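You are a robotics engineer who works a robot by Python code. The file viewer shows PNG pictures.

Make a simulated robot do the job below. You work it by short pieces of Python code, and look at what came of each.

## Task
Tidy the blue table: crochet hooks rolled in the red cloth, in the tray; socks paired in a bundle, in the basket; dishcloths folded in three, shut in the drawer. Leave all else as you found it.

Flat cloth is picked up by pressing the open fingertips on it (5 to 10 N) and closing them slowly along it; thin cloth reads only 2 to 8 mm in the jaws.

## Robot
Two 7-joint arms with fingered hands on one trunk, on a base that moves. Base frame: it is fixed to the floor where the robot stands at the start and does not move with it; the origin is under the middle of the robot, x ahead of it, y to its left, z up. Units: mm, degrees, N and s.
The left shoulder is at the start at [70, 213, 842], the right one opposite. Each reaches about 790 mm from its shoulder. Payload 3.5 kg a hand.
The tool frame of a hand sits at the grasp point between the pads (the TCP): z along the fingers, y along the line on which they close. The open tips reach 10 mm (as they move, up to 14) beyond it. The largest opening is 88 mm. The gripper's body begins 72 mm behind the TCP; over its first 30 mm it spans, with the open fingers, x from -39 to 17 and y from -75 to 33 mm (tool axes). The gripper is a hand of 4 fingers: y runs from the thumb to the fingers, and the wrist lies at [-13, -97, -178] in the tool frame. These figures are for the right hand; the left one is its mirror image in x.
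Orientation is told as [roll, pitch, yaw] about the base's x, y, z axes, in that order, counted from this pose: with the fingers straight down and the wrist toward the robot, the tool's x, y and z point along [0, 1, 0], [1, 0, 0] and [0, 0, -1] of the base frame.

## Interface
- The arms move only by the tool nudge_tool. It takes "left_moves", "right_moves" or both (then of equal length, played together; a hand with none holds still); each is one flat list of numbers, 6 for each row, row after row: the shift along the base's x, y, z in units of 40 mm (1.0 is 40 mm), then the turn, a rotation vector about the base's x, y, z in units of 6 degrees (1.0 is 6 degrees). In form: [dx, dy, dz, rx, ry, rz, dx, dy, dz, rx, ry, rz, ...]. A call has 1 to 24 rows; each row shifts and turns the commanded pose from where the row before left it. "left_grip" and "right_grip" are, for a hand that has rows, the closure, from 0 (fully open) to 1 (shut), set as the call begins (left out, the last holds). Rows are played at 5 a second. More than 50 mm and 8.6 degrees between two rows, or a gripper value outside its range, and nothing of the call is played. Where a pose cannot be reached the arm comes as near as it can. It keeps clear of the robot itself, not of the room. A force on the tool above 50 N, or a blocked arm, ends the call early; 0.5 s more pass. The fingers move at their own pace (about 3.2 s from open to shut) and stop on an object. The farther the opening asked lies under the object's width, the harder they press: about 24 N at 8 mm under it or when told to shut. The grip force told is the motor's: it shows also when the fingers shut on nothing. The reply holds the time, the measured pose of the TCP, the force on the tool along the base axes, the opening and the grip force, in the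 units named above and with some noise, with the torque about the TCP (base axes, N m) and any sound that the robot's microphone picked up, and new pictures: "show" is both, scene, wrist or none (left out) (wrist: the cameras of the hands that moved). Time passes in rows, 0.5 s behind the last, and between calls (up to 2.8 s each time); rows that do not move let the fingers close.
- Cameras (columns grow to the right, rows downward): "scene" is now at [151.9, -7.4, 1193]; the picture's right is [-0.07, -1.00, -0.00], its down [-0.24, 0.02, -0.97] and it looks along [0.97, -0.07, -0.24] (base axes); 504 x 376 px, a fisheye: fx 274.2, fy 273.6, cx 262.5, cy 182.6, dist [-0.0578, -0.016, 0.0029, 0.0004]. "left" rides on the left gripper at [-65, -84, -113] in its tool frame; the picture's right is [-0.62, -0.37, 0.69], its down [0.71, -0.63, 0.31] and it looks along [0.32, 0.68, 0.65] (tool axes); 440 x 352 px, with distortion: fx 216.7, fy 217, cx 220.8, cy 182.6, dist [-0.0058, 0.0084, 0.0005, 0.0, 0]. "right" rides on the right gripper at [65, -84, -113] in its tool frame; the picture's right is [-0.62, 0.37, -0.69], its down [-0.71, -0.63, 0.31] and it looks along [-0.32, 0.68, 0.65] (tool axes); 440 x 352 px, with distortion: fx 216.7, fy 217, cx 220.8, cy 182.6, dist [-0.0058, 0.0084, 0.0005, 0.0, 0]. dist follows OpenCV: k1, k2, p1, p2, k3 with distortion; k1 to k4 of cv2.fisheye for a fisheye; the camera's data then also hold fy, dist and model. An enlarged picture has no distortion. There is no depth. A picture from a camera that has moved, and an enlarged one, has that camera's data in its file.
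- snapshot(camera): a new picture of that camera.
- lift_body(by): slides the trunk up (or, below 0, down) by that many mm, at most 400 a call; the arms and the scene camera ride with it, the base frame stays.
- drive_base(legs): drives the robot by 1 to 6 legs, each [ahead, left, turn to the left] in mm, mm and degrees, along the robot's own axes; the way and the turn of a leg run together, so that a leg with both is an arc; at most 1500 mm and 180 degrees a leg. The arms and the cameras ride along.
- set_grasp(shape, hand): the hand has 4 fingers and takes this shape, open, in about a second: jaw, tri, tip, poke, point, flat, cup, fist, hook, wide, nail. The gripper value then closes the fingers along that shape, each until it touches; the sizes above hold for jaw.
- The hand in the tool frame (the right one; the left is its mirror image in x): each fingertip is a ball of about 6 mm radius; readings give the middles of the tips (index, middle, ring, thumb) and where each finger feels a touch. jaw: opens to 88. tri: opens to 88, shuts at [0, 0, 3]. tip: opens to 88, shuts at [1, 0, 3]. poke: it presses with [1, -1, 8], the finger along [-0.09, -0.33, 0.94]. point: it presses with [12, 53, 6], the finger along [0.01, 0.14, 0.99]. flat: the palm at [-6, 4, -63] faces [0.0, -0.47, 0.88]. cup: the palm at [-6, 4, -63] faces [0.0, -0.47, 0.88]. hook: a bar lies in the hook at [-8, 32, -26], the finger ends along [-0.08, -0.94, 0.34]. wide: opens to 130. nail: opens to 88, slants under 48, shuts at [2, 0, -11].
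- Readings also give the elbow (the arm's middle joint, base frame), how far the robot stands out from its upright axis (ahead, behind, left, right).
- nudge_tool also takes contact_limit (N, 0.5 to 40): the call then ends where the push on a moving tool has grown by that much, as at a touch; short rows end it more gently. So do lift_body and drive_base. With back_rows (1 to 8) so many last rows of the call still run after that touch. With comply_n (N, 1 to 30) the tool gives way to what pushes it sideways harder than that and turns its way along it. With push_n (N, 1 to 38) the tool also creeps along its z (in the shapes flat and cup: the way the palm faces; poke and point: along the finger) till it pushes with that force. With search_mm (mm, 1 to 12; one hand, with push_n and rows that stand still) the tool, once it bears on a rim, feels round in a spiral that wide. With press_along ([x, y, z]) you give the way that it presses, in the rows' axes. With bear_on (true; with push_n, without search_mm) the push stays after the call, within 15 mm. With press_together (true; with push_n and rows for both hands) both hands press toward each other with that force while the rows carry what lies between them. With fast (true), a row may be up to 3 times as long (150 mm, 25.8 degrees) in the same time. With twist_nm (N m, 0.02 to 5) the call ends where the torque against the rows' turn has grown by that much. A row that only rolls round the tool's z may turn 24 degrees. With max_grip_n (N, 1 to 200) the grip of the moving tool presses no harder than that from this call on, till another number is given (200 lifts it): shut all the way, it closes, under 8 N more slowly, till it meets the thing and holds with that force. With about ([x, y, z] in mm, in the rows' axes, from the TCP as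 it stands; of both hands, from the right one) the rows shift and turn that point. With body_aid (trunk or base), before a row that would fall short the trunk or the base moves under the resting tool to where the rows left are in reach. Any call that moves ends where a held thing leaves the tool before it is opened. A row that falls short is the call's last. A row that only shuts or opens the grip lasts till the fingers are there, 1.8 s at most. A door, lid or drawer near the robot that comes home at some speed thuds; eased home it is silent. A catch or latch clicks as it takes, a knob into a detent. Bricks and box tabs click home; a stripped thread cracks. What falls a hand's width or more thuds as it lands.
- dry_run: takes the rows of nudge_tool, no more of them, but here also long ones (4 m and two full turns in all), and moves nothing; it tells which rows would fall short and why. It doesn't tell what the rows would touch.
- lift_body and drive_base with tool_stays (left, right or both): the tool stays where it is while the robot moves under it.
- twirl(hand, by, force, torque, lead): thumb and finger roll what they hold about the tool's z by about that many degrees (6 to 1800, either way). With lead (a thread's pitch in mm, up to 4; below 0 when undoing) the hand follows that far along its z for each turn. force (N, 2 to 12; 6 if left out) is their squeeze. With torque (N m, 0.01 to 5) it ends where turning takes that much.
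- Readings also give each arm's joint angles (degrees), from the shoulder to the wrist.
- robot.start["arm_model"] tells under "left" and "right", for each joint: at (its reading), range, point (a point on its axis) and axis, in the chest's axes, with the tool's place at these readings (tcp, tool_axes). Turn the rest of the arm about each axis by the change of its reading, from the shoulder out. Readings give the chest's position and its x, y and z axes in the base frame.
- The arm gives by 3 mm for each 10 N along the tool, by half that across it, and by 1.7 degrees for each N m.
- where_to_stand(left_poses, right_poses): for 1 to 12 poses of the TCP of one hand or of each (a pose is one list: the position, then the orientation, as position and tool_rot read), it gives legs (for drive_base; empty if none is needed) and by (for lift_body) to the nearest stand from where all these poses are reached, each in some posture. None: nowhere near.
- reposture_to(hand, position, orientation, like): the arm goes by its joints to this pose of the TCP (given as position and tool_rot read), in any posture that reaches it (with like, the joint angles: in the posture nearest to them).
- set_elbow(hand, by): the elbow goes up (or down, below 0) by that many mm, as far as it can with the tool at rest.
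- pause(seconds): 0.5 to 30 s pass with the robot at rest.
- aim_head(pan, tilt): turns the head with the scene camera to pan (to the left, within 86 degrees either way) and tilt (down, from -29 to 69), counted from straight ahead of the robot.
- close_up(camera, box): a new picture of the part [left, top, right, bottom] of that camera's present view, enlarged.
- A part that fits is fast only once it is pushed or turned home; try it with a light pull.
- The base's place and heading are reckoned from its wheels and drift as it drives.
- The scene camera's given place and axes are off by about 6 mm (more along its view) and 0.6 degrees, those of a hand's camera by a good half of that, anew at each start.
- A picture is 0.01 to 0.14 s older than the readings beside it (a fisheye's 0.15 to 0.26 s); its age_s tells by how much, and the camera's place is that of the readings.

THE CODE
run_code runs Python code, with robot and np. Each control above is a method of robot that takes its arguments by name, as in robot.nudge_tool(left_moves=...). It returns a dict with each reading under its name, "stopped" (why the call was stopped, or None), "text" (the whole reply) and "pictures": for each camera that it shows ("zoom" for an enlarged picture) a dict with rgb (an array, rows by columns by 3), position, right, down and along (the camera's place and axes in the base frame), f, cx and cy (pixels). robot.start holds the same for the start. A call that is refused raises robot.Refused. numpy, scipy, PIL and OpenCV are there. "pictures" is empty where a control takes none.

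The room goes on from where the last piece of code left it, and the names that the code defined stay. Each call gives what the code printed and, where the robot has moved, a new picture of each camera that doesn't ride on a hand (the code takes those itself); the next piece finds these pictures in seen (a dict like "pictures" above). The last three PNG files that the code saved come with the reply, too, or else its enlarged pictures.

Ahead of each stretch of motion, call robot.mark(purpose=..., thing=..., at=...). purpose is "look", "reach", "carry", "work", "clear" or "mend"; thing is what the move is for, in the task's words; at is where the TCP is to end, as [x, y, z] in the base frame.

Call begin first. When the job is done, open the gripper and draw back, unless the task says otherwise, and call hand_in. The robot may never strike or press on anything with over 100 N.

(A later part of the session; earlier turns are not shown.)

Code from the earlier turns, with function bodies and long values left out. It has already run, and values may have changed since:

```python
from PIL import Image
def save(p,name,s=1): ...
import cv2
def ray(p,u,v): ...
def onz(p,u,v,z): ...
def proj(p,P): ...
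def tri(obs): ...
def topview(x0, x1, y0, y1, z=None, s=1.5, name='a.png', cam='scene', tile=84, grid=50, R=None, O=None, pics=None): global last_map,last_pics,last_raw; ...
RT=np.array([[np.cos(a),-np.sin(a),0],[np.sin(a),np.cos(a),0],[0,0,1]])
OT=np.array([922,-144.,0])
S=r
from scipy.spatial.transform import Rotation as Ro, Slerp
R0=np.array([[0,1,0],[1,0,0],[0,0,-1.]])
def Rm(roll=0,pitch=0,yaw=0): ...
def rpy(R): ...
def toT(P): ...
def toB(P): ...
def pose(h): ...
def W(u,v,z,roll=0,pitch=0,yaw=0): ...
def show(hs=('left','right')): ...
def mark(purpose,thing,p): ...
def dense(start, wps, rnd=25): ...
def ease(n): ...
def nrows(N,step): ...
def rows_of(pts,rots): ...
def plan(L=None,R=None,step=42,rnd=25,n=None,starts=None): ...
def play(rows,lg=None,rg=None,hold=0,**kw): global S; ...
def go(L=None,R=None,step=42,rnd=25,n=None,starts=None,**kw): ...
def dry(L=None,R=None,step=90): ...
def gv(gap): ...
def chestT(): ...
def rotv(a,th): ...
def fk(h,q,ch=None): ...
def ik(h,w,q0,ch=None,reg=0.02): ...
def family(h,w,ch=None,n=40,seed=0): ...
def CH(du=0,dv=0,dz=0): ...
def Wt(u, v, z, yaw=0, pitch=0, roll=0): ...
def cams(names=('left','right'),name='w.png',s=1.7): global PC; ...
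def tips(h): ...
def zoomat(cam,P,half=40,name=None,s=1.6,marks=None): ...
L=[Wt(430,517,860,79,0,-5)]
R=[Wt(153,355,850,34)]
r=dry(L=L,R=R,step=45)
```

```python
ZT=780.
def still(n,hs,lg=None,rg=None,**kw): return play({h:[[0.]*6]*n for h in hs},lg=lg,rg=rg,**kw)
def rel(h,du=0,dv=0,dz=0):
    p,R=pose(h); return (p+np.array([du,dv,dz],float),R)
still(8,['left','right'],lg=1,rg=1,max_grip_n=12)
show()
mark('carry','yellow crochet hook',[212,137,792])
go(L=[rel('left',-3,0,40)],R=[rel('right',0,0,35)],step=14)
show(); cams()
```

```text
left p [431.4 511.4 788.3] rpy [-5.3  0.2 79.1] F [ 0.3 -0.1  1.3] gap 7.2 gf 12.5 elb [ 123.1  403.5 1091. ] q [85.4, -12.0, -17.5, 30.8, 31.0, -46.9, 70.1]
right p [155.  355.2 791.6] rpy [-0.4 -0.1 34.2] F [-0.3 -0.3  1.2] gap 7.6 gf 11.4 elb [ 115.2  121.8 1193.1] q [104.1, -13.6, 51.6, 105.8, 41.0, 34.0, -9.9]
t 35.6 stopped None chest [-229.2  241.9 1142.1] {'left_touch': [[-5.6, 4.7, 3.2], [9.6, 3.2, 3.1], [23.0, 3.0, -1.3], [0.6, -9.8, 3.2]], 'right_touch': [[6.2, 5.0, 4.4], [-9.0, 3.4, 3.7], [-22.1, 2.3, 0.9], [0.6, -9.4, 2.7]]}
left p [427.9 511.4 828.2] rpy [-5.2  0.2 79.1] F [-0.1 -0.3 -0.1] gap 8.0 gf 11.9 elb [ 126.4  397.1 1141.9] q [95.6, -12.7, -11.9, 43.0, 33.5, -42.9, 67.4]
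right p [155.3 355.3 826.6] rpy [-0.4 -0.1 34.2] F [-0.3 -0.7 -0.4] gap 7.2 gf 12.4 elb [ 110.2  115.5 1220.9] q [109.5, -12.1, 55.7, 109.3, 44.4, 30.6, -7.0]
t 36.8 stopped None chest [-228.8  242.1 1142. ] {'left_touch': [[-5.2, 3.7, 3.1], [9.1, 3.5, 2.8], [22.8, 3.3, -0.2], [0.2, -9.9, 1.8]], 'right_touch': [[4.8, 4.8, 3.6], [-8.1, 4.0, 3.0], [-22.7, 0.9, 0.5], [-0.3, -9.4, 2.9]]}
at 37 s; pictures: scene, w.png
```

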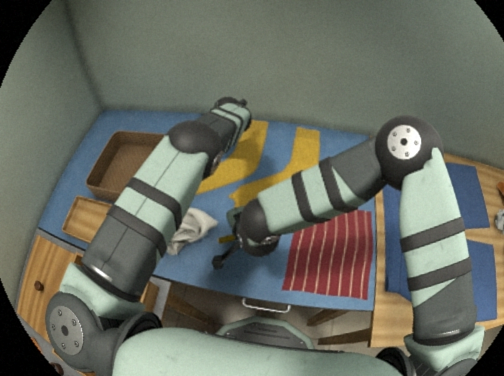

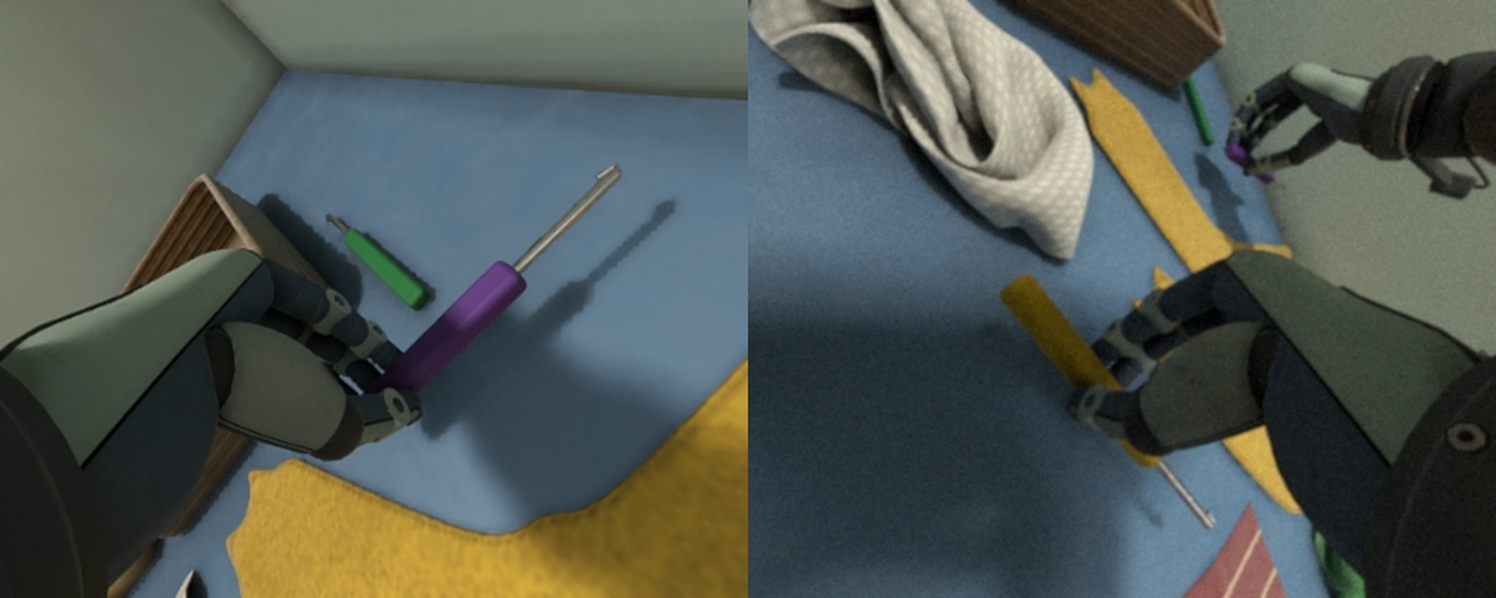

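```python
def intool(h,p,u,v,zt):
    o,d=ray(p,u,v); P,R=pose(h); o=R.T@(toT(o)-P); d=R.T@(RT.T@d); return o+d*(zt-o[2])/d[2]
def onT(p,u,v,z): return toT(onz(p,u,v,z))
s=1.7
for nm,(x,y) in {'tip':(615,170),'neck':(517,270)}.items(): print('L',nm,onT(PC['left'],x/s,y/s,825)-pose('left')[0])
for nm,(x,y) in {'tip':(1211,524),'neck':(1157,460),'butt':(1014,286)}.items(): print('R',nm,onT(PC['right'],(x-748)/s,y/s,823)-pose('right')[0])
```

```text
L tip [108.6 -18.9  -3.2]
L neck [ 63.2 -13.5  -3.2]
R tip [ 39.  -81.   -3.6]
R neck [ 16.4 -40.7  -3.6]
R butt [-29.8  44.4  -3.6]
at 37 s; pictures: none, as the robot has not moved
```

```python
mark('carry','yellow crochet hook',[215,139,795])
go(R=[Wt(213,150,828,7),Wt(215,139,803,5.4)],step=36,rnd=15)
go(R=[Wt(215,139,794.5,5.4)],step=4,contact_limit=3)
show(['right'])
still(3,['right'],rg=gv(26))
mark('clear','yellow crochet hook',[215,-60,900])
go(R=[rel('right',0,0,28)],step=14)
L=[Wt(400,490,850,70,0,-5),Wt(215,200,850,3,0,-5),Wt(183,160,822,-3.5,0,-5)]
R=[Wt(215,120,860,5),Wt(215,-60,900,5)]
r=dry(L=L,R=R,step=45)
if 'short' not in r['text']:
    mark('carry','purple crochet hook',[183,160,793])
    go(L=L,R=R,step=40)
show(); cams()
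_=topview(100,320,0,260,z=788,s=3.5,R=RT,O=OT,tile=0,name='b.png',cam='left',grid=20)
```

```text
right p [215.9 138.7 794.9] rpy [-0.1 -0.2  5.5] F [0.  0.1 0. ] gap 7.6 gf 12.1 elb [ 119.6  -30.4 1212.9] q [108.5, 15.5, 39.0, 120.6, 41.4, 42.2, -0.7]
t 40.7 stopped None chest [-228.6  241.1 1142.4] {'left_touch': [[-6.0, 3.1, 2.7], [8.6, 3.5, 2.1], [23.2, 3.1, 0.1], [0.5, -11.0, 2.9]], 'right_touch': [[5.1, 4.9, 4.1], [-8.2, 4.5, 3.0], [-21.9, 3.3, -0.5], [0.4, -8.8, 3.2]]}
every row is in reach
left fingertips at the last pose, as now bent (base frame): [[1095.0, 30.0, 819.0], [1094.0, 44.0, 818.0], [1094.0, 58.0, 820.0], [1074.0, 34.0, 820.0]]
right fingertips at the last pose, as now bent (base frame): [[1159.0, -173.0, 896.0], [1162.0, -187.0, 897.0], [1166.0, -200.0, 899.0], [1122.0, -185.0, 897.0]]
left p [183.4 160.9 821.4] rpy [-4.8  0.2 -3.4] F [-0.4 -0.7  0. ] gap 8.0 gf 12.2 elb [ 107.4  357.9 1209. ] q [107.0, -14.9, 56.4, 105.1, 61.3, 28.7, 27.6]
right p [214.5 -59.7 900.5] rpy [0.  0.4 4.9] F [-0.2 -0.4  0.4] gap 25.2 gf 0.0 elb [ -61.6 -235.  1233.1] q [144.1, 65.7, 22.5, 128.4, 39.9, 20.9, -46.4]
t 47.6 stopped None chest [-230.1  239.4 1142.2] {'left_touch': [[-6.6, 3.9, 2.6], [8.4, 3.2, 2.8], [22.8, 1.8, 0.2], [0.2, -10.9, 1.8]]}
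at 48 s; pictures: scene, w.png, b.png
```

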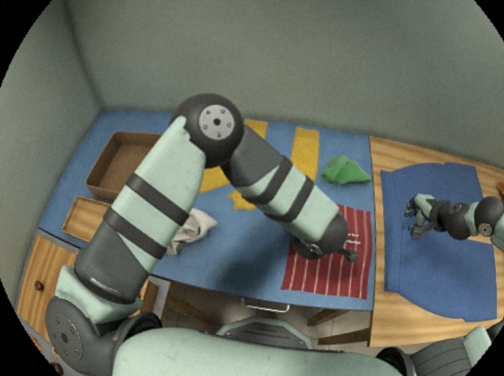

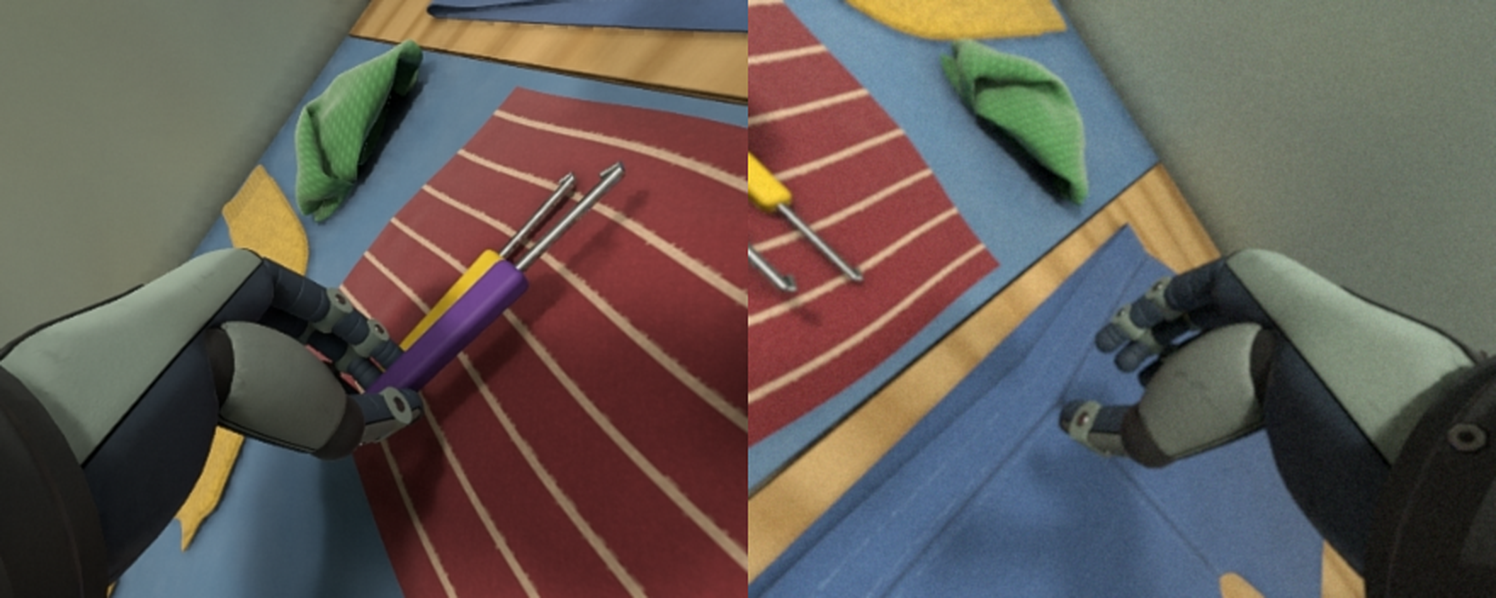

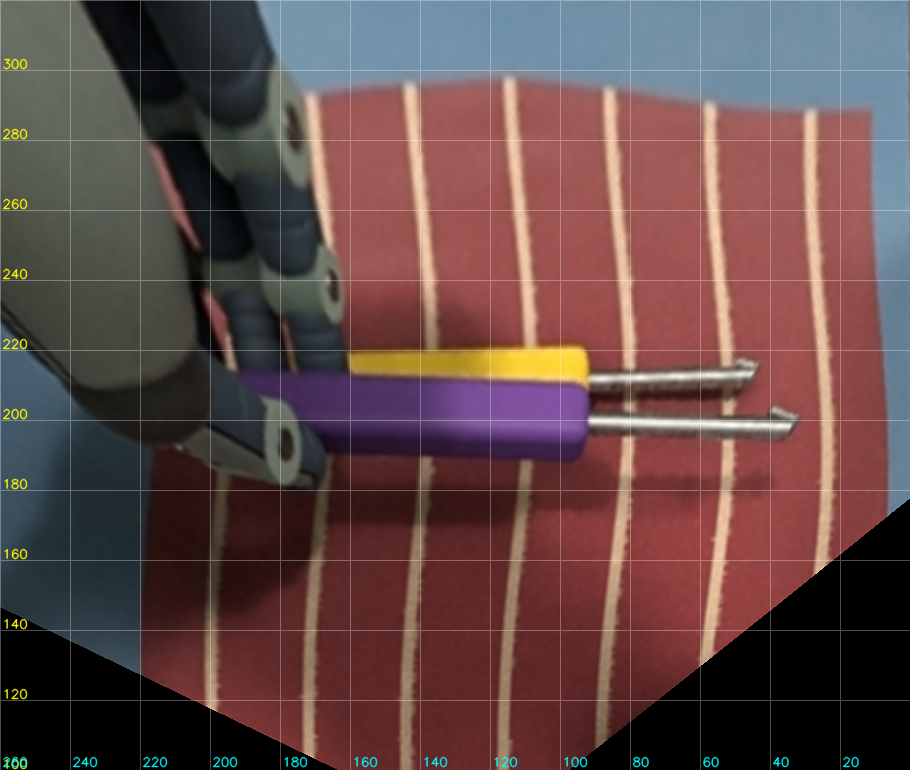

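```python
go(L=[Wt(182,158,802,-3.5,0,-5)],step=12)
go(L=[Wt(182,158,792,-3.5,0,-5)],step=4,contact_limit=3)
show(['left'])
still(3,['left'],lg=gv(20))
mark('clear','purple crochet hook',[182,160,825])
go(L=[rel('left',0,0,28)],step=14)
L=[Wt(200,200,865,0),Wt(440,560,875,2),Wt(461,586,860,3)]
r=dry(L=L,step=45)
if 'short' not in r['text']:
    mark('reach','green crochet hook',[461,586,789])
    go(L=L,lg=gv(36))
show(); cams()
_=topview(380,560,500,760,z=786,s=3.5,R=RT,O=OT,tile=0,name='b.png',cam='left',grid=20)
_=topview(100,320,0,260,z=786,s=3.5,R=RT,O=OT,tile=64,name='a.png',grid=20)
```

```text
STOPPED: stopped in row 3 (left hand): the force on the tool changed by as much as was asked; the commanded pose now lies on the row's line, as far along as the tool got
left p [182.5 157.7 793.5] rpy [-5.1  0.1 -3.3] F [-0.3 -0.4  0. ] gap 8.0 gf 12.1 elb [ 113.4  358.2 1177. ] q [100.5, -14.7, 55.8, 101.5, 61.8, 33.0, 24.9]
t 50.0 stopped stopped in row 3 (left hand): the force on the tool changed by as much as was asked; the commanded pose now lies on the row's line, as far along as the tool got chest [-230.1  239.2 1141.6] {'left_touch': [[-5.8, 4.1, 2.7], [8.4, 3.1, 3.1], [23.1, 2.2, -0.2], [-0.4, -11.3, 2.2]]}
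every row is in reach
left fingertips at the last pose, as now bent (base frame): [[1336.0, 483.0, 857.0], [1333.0, 497.0, 857.0], [1332.0, 511.0, 860.0], [1303.0, 484.0, 857.0]]
left p [460.8 586.  858.9] rpy [0.2 0.  2.9] F [-0.  -0.2  0.3] gap 34.4 gf 0.0 elb [ 101.4  583.7 1169.9] q [100.8, 29.0, 39.0, 50.5, 25.1, -11.9, -46.4]
right p [214.7 -58.8 900.6] rpy [0.  0.4 4.9] F [-0.3  0.  -0.1] gap 25.2 gf 0.0 elb [ -62.7 -235.7 1232.1] q [144.4, 66.0, 22.3, 128.4, 40.0, 20.8, -46.6]
t 56.7 stopped None chest [-229.4  241.1 1141.8] {}
at 57 s; pictures: scene, w.png, b.png, a.png
```

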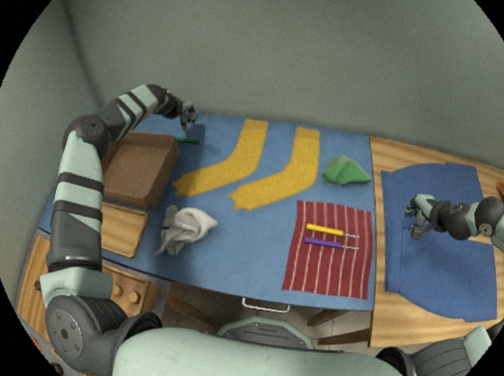

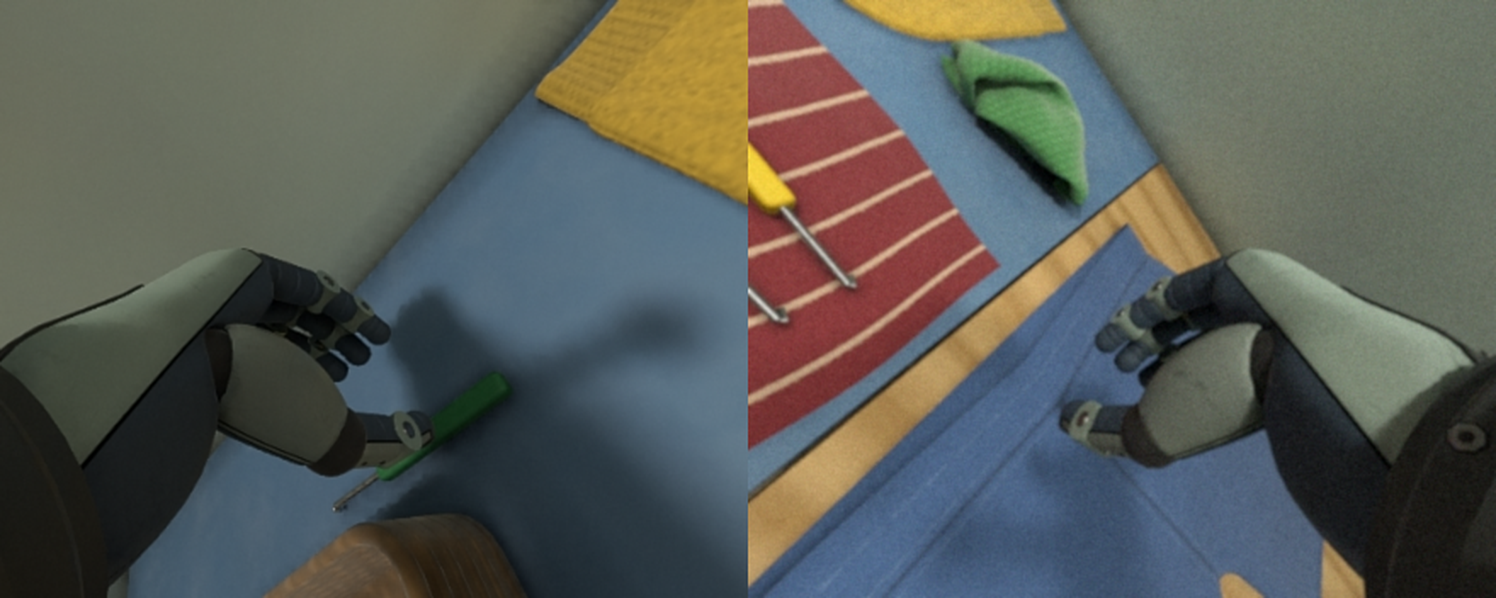

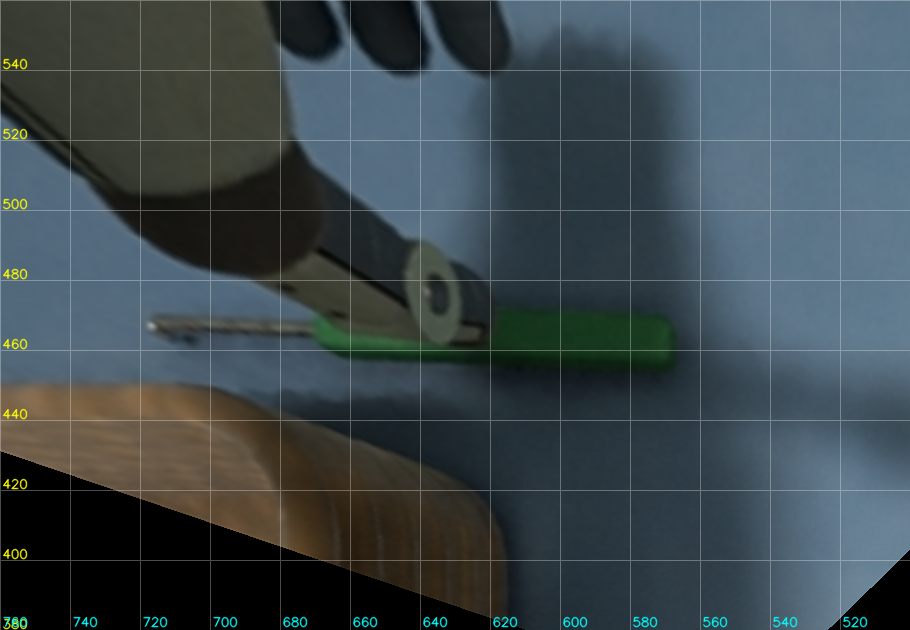

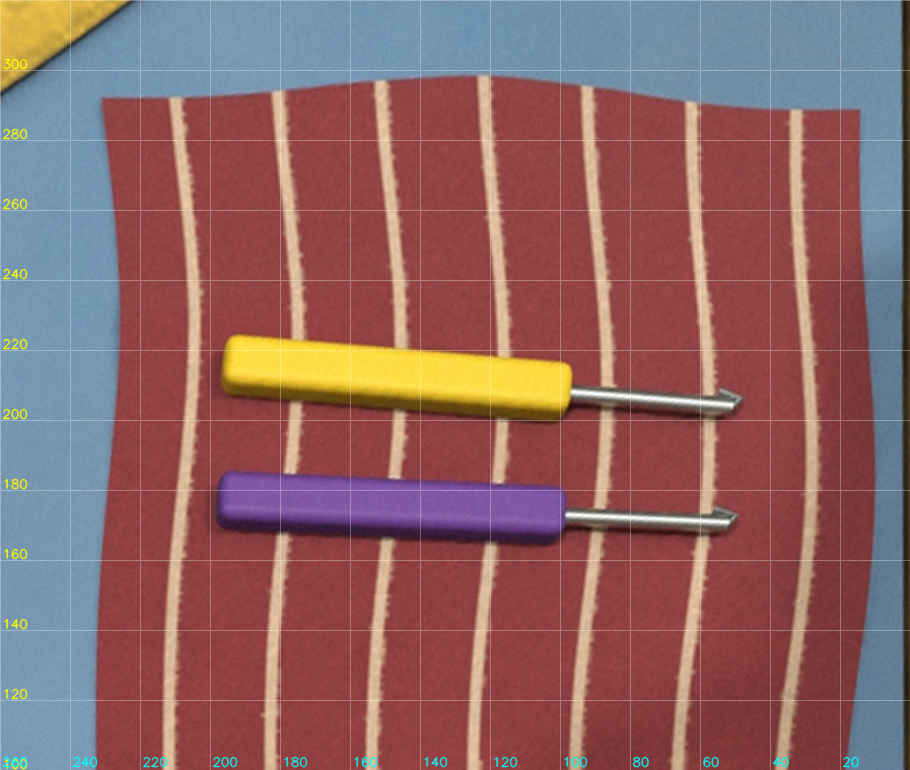

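```python
go(L=[Wt(464,588,803,3)],step=20,contact_limit=None) if False else go(L=[Wt(464,588,803,3)],step=18)
go(L=[Wt(464,588,784,3)],step=4,contact_limit=3)
show(['left'])
still(7,['left'],lg=1,max_grip_n=16)
mark('carry','green crochet hook',[196,70,800])
go(L=[rel('left',3,-6,80)],step=20)
show(['left']); cams()
```

```text
STOPPED: stopped in row 7 (left hand): the force on the tool changed by as much as was asked; the commanded pose now lies on the row's line, as far along as the tool got
left p [464.9 587.4 789. ] rpy [0.2 0.1 2.8] F [ 0.1 -0.3  0.6] gap 34.8 gf 0.0 elb [ 110.   560.8 1110. ] q [88.0, 24.2, 38.5, 36.8, 18.1, -14.5, -45.1]
t 60.1 stopped stopped in row 7 (left hand): the force on the tool changed by as much as was asked; the commanded pose now lies on the row's line, as far along as the tool got chest [-229.6  240.9 1141.8] {'left_touch': [[-9.0, 24.6, 10.3], None, None, None]}
left p [467.1 583.  868.9] rpy [0.2 0.1 2.9] F [ 0.2 -0.2 -0.7] gap 7.2 gf 15.8 elb [ 104.5  574.1 1173. ] q [101.5, 27.0, 36.8, 48.2, 24.8, -14.7, -44.6]
t 64.9 stopped None chest [-229.4  241.  1141.8] {'left_touch': [[-3.5, 6.0, 3.2], [8.4, 5.1, 3.3], [22.6, 2.8, -0.1], [-0.5, -9.3, 3.5]]}
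at 65 s; pictures: scene, w.png
```

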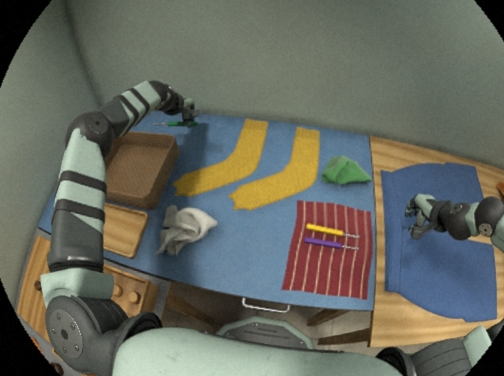

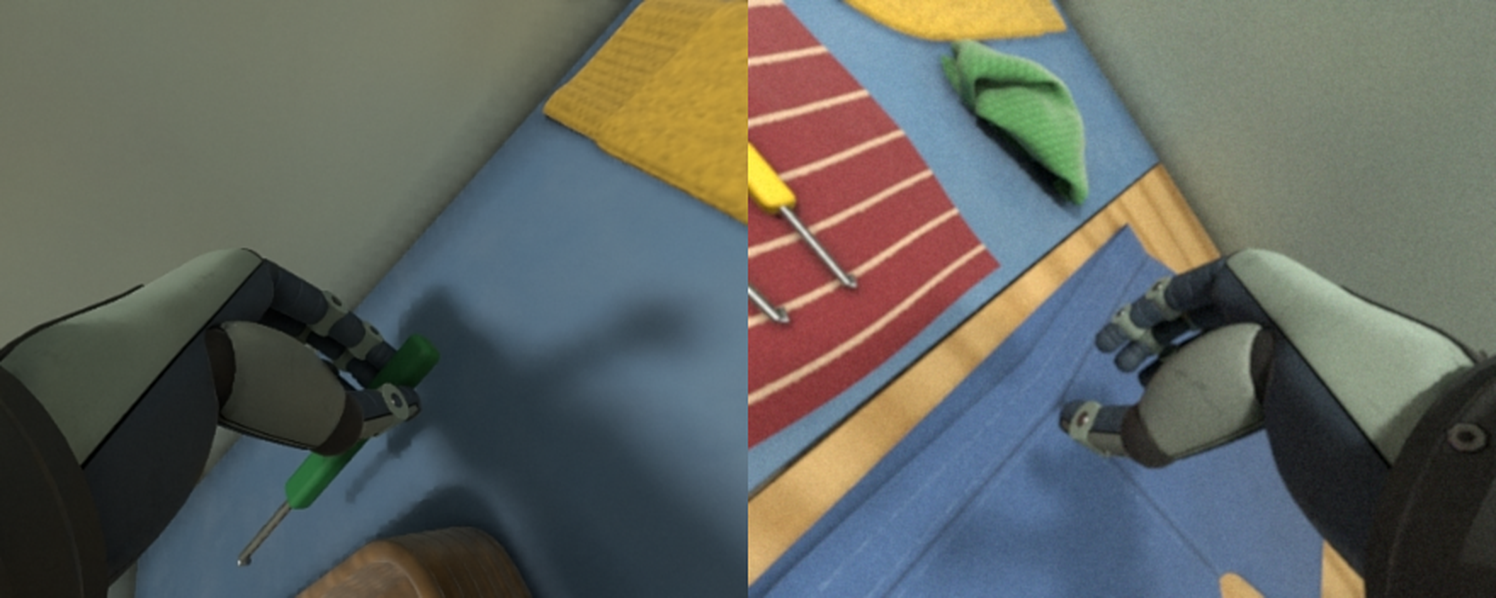

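```python
s=1.7
zs,im=zoomat('scene',pose('left')[0]+[0,50,0],half=34,name='a.png')
for nm,(x,y) in {'tip':(243,560),'neck':(293,500),'butt':(424,347)}.items(): print('L',nm,onT(PC['left'],x/s,y/s,865)-pose('left')[0])
```

```text
L tip [-17.  129.4  -3.9]
L neck [-10.5  80.7  -3.9]
L butt [  1.5 -19.   -3.9]
at 65 s; pictures: a.png
```

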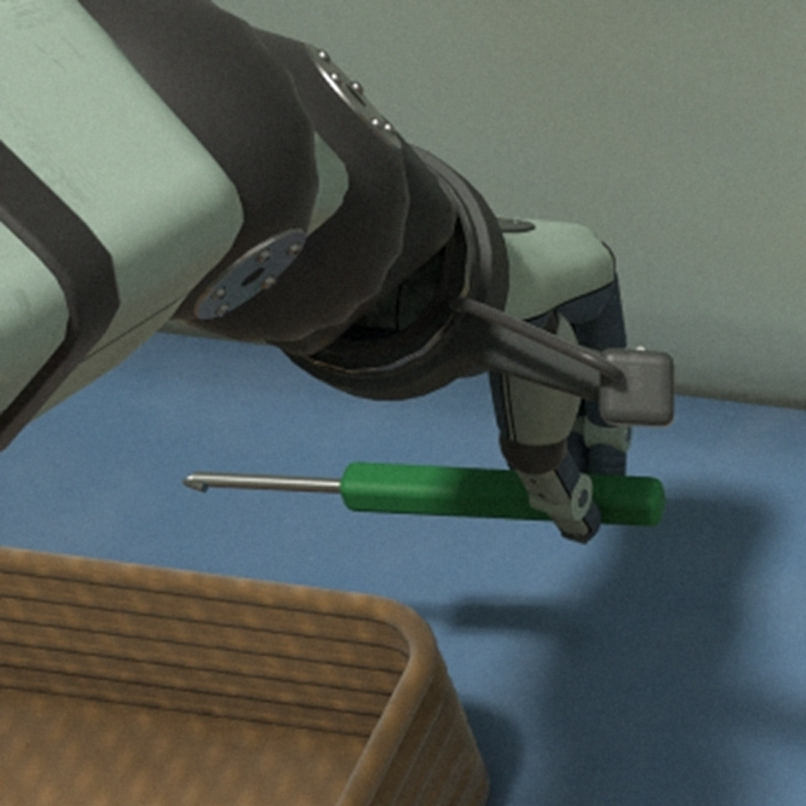

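```python
L=[Wt(440,520,872,0),Wt(280,180,850,-7)]
r=dry(L=L,step=45)
if 'short' not in r['text']:
    go(L=L)
    S=robot.drive_base(legs=[[-83,-109,0]],contact_limit=20)
    S=robot.aim_head(pan=0,tilt=55)
show(); print(toT(list(S['robot x, y, heading'][:2])+[0]),S['robot x, y, heading'][2]); cams()
_=topview(100,320,0,260,z=786,s=3.5,R=RT,O=OT,tile=0,name='b.png',cam='left',grid=20)
```

```text
every row is in reach
left fingertips at the last pose, as now bent (base frame): [[1190.0, 60.0, 847.0], [1191.0, 72.0, 847.0], [1190.0, 86.0, 850.0], [1169.0, 64.0, 848.0]]
left p [195.2  73.7 850.2] rpy [ 0.  -0.1 -6.7] F [ 0.1 -0.3  0. ] gap 7.2 gf 16.3 elb [  31.9  289.3 1212. ] q [107.2, -7.3, 56.8, 89.6, 54.7, 20.0, 0.1]
right p [ 129.8 -165.4  900.5] rpy [0.  0.4 5. ] F [0.1 0.3 0.2] gap 25.2 gf 0.1 elb [-146.  -341.8 1233.1] q [144.3, 65.8, 22.5, 128.4, 40.0, 20.8, -46.4]
t 73.0 stopped None chest [-314.6  132.6 1141.8] {'left_touch': [[-2.3, 5.2, 2.7], [8.9, 5.1, 3.4], [24.3, 3.7, 0.0], [1.2, -9.6, 2.0]]}
[-316.3  133.6    0. ] 6.6
at 73 s; pictures: scene, w.png, b.png
```

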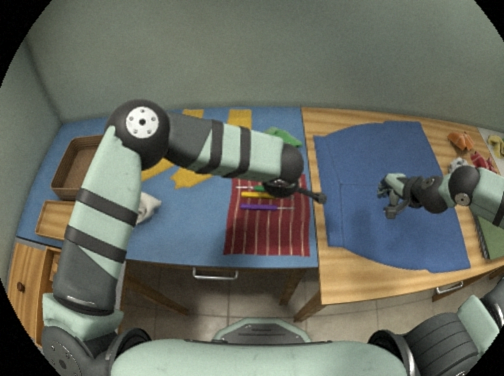

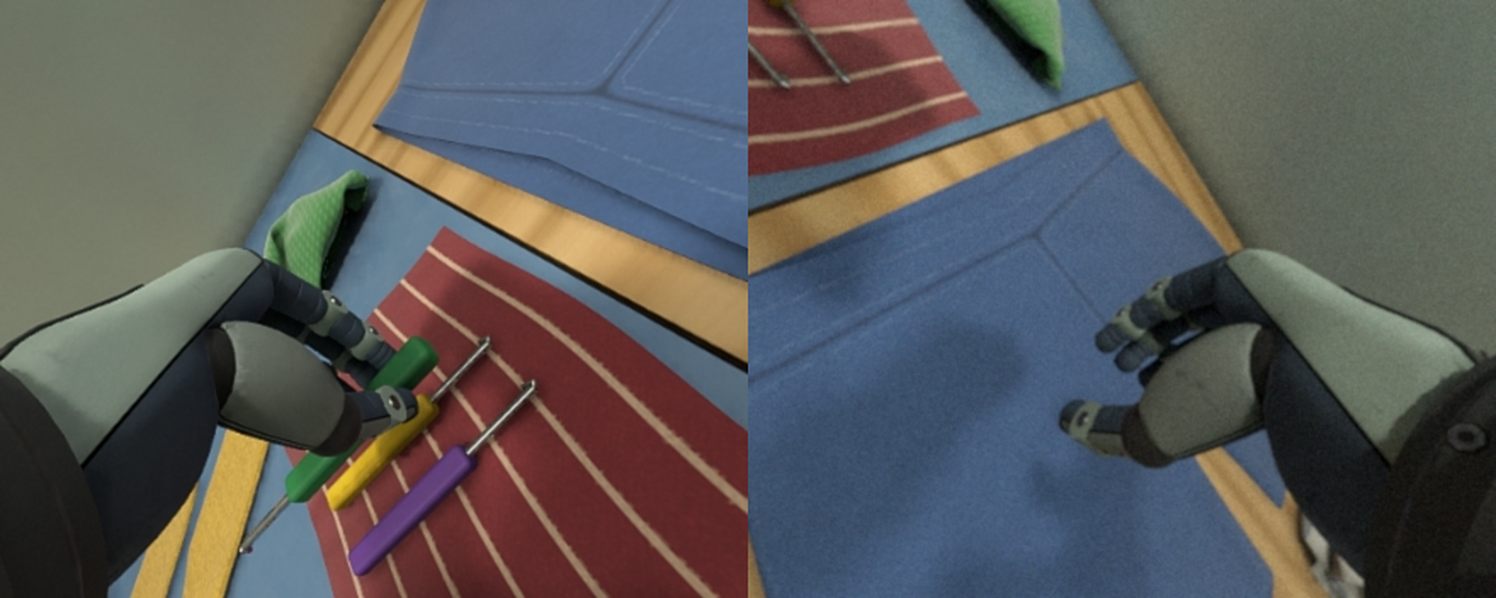

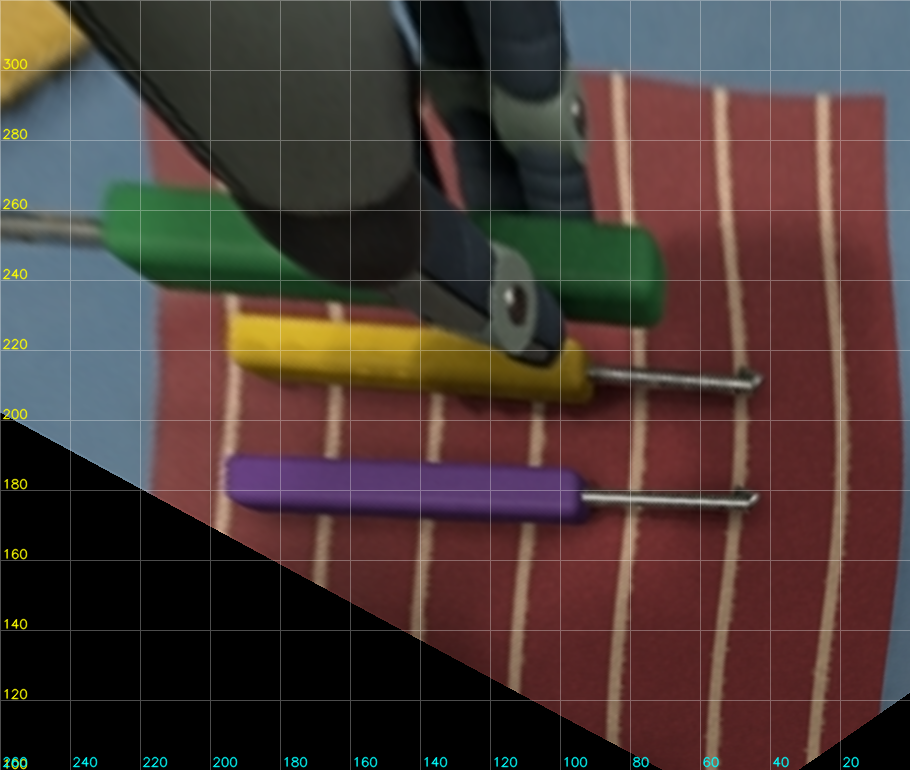

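```python
mark('carry','green crochet hook',[196,62,796])
go(L=[Wt(196,62,807,-7)],step=16)
go(L=[Wt(196,62,793,-7)],step=4,contact_limit=2.5)
show(['left'])
still(3,['left'],lg=gv(19))
mark('clear','green crochet hook',[200,70,840])
go(L=[rel('left',0,0,35)],step=14)
show(['left']); cams()
_=topview(100,320,0,260,z=786,s=3.5,R=RT,O=OT,tile=64,name='a.png',grid=20)
```

```text
left p [196.   61.9 793.6] rpy [ 0.1  0.  -7.2] F [ 0.2 -0.1 -0.1] gap 7.2 gf 16.2 elb [  33.7  267.8 1171. ] q [99.5, -11.7, 51.6, 82.2, 49.7, 22.9, -2.0]
t 75.4 stopped None chest [-314.6  132.5 1141.8] {'left_touch': [[-2.7, 4.1, 3.1], [9.8, 4.5, 2.9], [23.7, 4.3, 0.2], [0.8, -8.8, 3.6]]}
left p [195.9  62.1 829.3] rpy [ 0.1 -0.1 -7.2] F [0.2 0.2 0. ] gap 19.2 gf 0.0 elb [  31.3  274.2 1197.1] q [104.5, -10.3, 54.6, 85.7, 52.5, 20.3, -0.6]
t 78.0 stopped None chest [-314.8  132.6 1141.8] {}
at 78 s; pictures: scene, w.png, a.png
```

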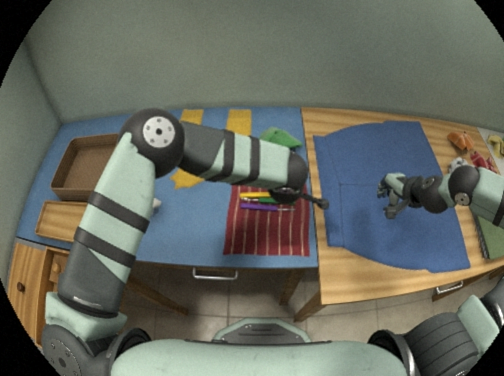

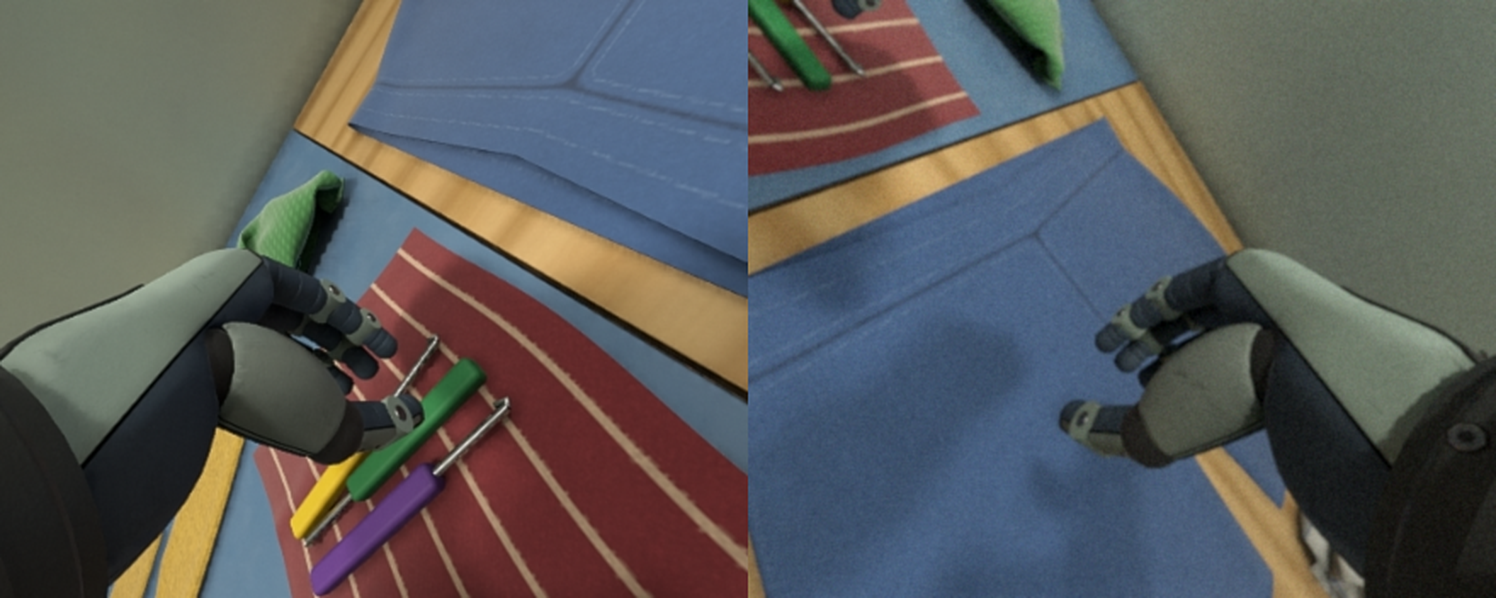

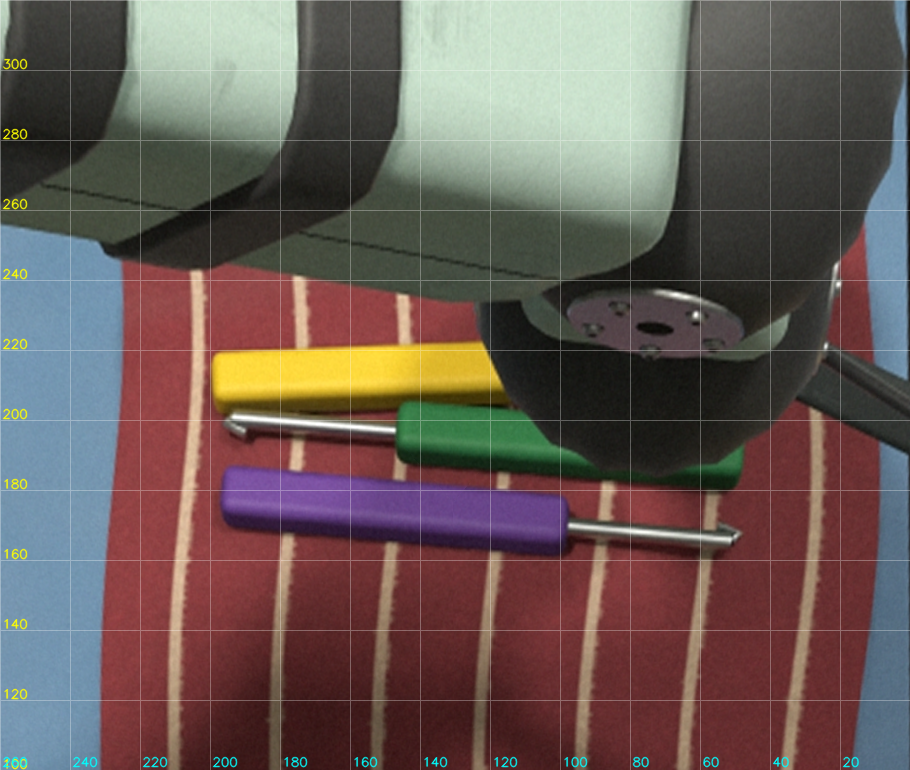

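```python
L=[Wt(225,120,845,-10),Wt(275,190,830,-12)]
R=[Wt(240,-20,870,10),Wt(272,44,830,12)]
r=dry(L=L,R=R,step=45)
if 'short' not in r['text']:
    mark('reach','far edge of the red cloth',[272,44,791])
    go(L=L,R=R,lg=gv(27),rg=gv(27),step=36)
show(); cams()
_=topview(180,340,100,260,z=782,s=4,R=RT,O=OT,tile=0,name='a.png',cam='left',grid=20)
_=topview(180,340,-20,140,z=782,s=4,R=RT,O=OT,tile=0,name='b.png',cam='right',grid=20)
Image.fromarray(np.hstack([np.array(Image.open('a.png')),np.array(Image.open('b.png'))])).save('a.png')
import os; os.remove('b.png')
```

```text
every row is in reach
left fingertips at the last pose, as now bent (base frame): [[1190.0, 67.0, 825.0], [1192.0, 81.0, 826.0], [1194.0, 94.0, 829.0], [1160.0, 75.0, 827.0]]
right fingertips at the last pose, as now bent (base frame): [[1205.0, -61.0, 826.0], [1209.0, -75.0, 827.0], [1214.0, -88.0, 829.0], [1169.0, -78.0, 827.0]]
left p [275.2 189.8 828.3] rpy [  0.1   0.1 -11.9] F [ 0.2 -0.   0.3] gap 27.2 gf 0.0 elb [  38.2  379.  1202. ] q [105.7, 9.6, 45.2, 84.9, 33.1, 14.8, -25.7]
right p [272.1  44.9 830.1] rpy [ 0.   0.  11.8] F [-0.1 -0.2  0.4] gap 26.4 gf 0.1 elb [  35.8 -139.3 1210. ] q [107.7, 16.3, 42.9, 90.1, 30.6, 16.2, -28.3]
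t 81.0 stopped None chest [-313.7  134.2 1142.1] {}
at 81 s; pictures: scene, w.png, a.png
```

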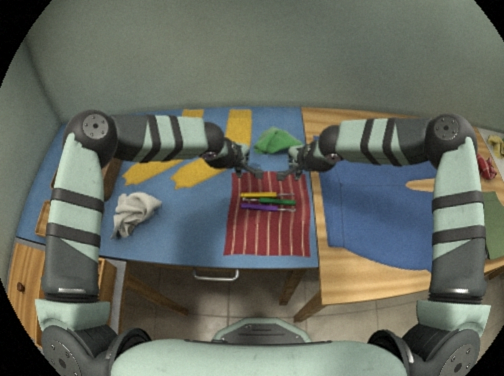

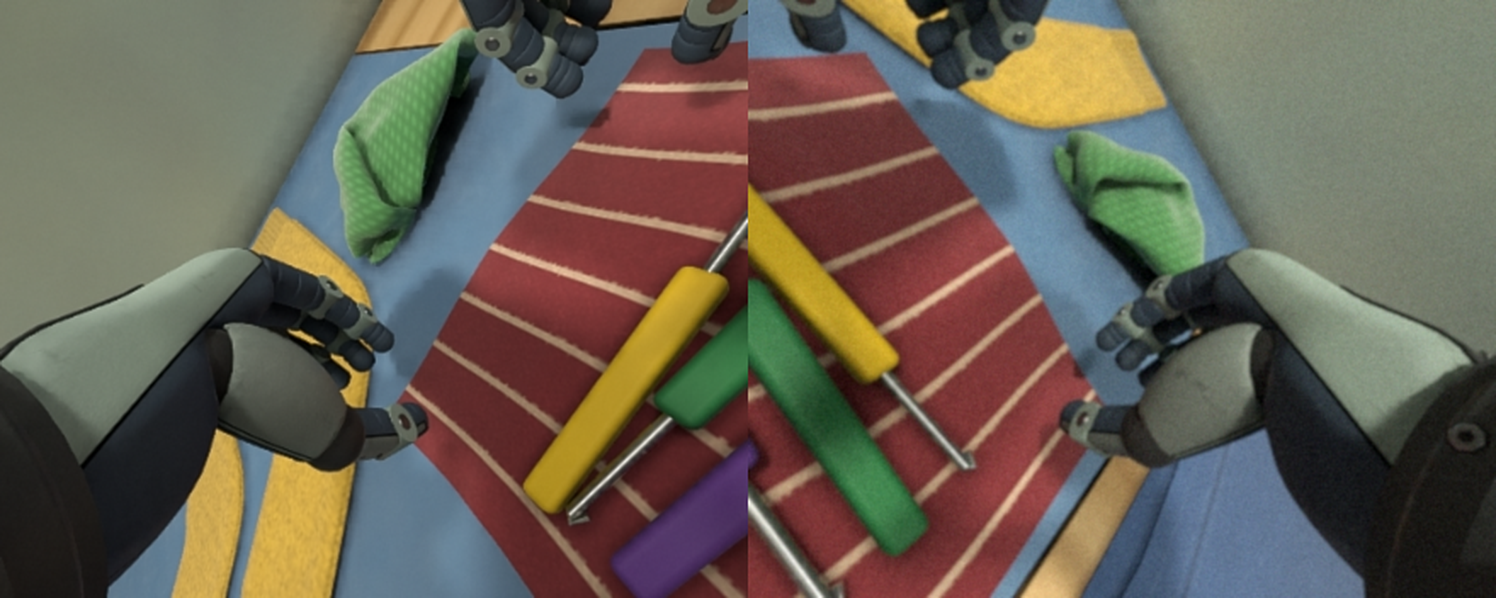

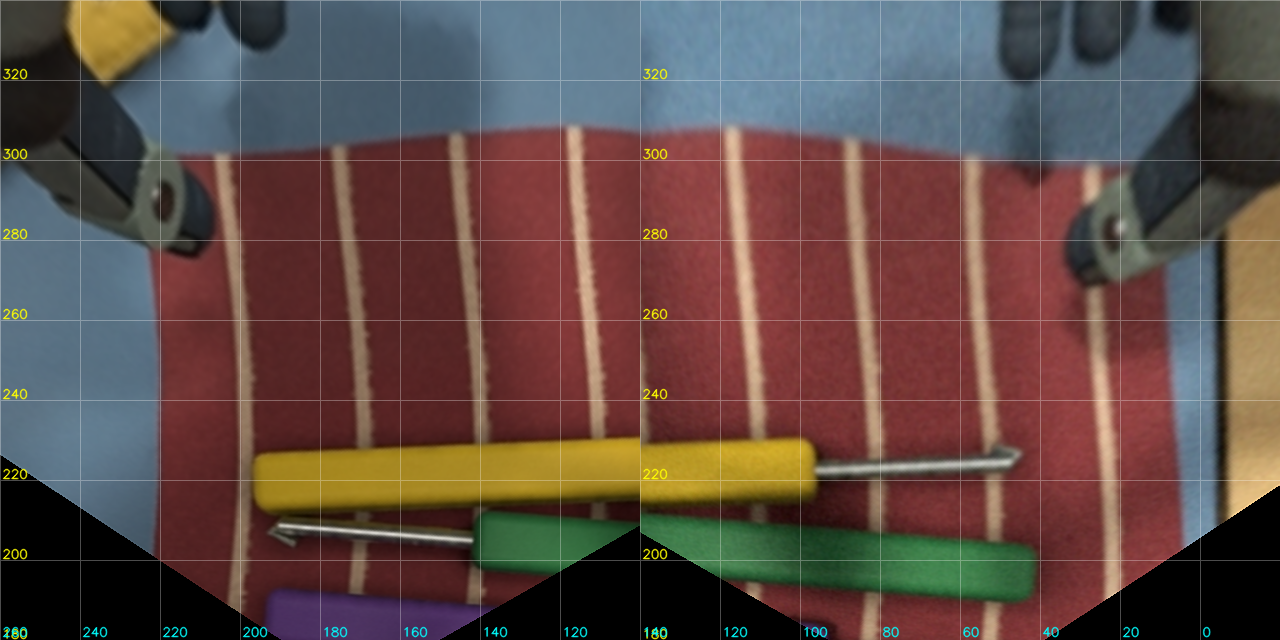

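```python
go(L=[Wt(279,187,796,-12)],R=[Wt(277,44,796,12)],step=14)
still(6,['left','right'],push_n=6)
show()
still(8,['left','right'],lg=1,rg=1,push_n=6,max_grip_n=24)
show(); cams()
```

```text
left p [279.2 186.4 788.9] rpy [ -0.5  -0.3 -12.2] F [-1.1  0.4  7.1] gap 28.0 gf 0.1 elb [  44.3  370.5 1171. ] q [99.8, 7.6, 42.9, 79.3, 28.3, 15.8, -27.8]
right p [277.5  44.3 793. ] rpy [-0.  -0.3 12.2] F [ 0.3 -0.4  6.1] gap 27.6 gf 0.0 elb [  42.6 -131.2 1181.1] q [102.0, 14.5, 40.8, 84.6, 26.0, 17.1, -30.7]
t 83.8 stopped None chest [-315.7  134.5 1142.2] {}
left p [278.3 185.9 789.5] rpy [ -0.6  -0.2 -12.3] F [-0.7 -1.8  4.8] gap 0.0 gf 24.3 elb [  44.4  370.3 1171.9] q [99.9, 7.6, 42.9, 79.5, 28.3, 15.7, -27.8]
right p [277.8  45.2 793.9] rpy [ 0.  -0.2 12.2] F [-0.9  0.5  6.7] gap 0.0 gf 23.9 elb [  42.7 -131.2 1182. ] q [102.2, 14.4, 40.8, 84.6, 26.1, 16.8, -30.6]
t 87.1 stopped None chest [-315.7  134.2 1142.2] {}
at 87 s; pictures: scene, w.png
```

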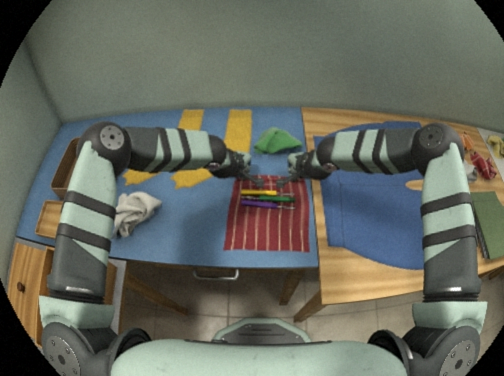

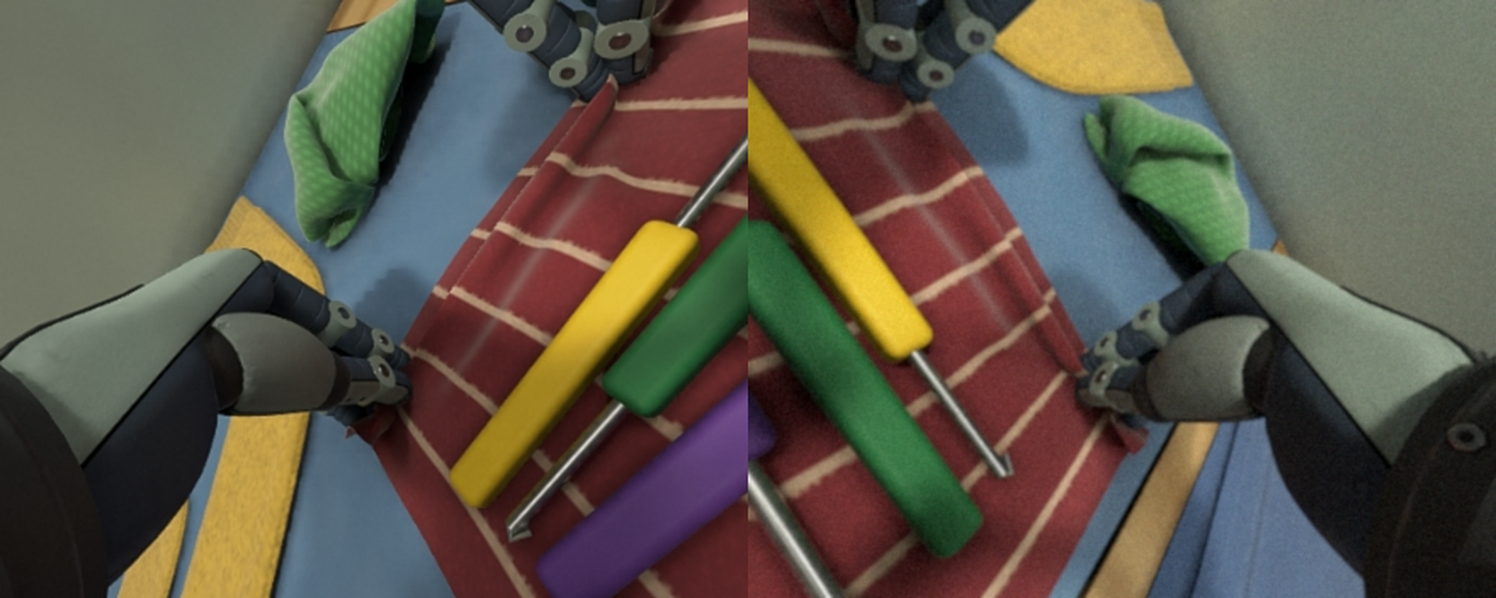

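```python
def Wp(u,v,z,yaw=0,pitch=0,roll=0):
    # yaw first, then pitch about the table's v axis
    return (np.array([u,v,z],float),Ro.from_euler('zyx',[yaw,pitch,roll],degrees=True).as_matrix()@R0)
mark('work','fold the red cloth over the hooks',[205,44,815])
go(L=[Wp(275,186,803,-12,-3),Wp(262,186,818,-12,-10),Wp(243,186,826,-12,-18)],R=[Wp(275,45,807,12,-3),Wp(262,45,822,12,-10),Wp(243,45,830,12,-18)],step=14,rnd=8)
show(); cams()
z,im=zoomat('scene',[200,115,790],half=52,name='a.png')
```

```text
left p [243.5 187.  823.1] rpy [  4.  -17.2 -12.4] F [-0.3 -2.5 -0.3] gap 0.0 gf 24.4 elb [  39.4  380.9 1197.9] q [105.1, 9.6, 40.9, 102.2, 29.3, 47.5, -20.1]
right p [241.9  44.1 826.9] rpy [ -3.8 -17.5  12.4] F [ 0.1  2.3 -0.1] gap 0.0 gf 23.9 elb [  34.7 -150.3 1203. ] q [106.9, 18.1, 37.3, 107.2, 21.2, 49.0, -28.5]
t 89.3 stopped None chest [-314.1  134.3 1142.1] {}
at 90 s; pictures: scene, w.png, a.png
```

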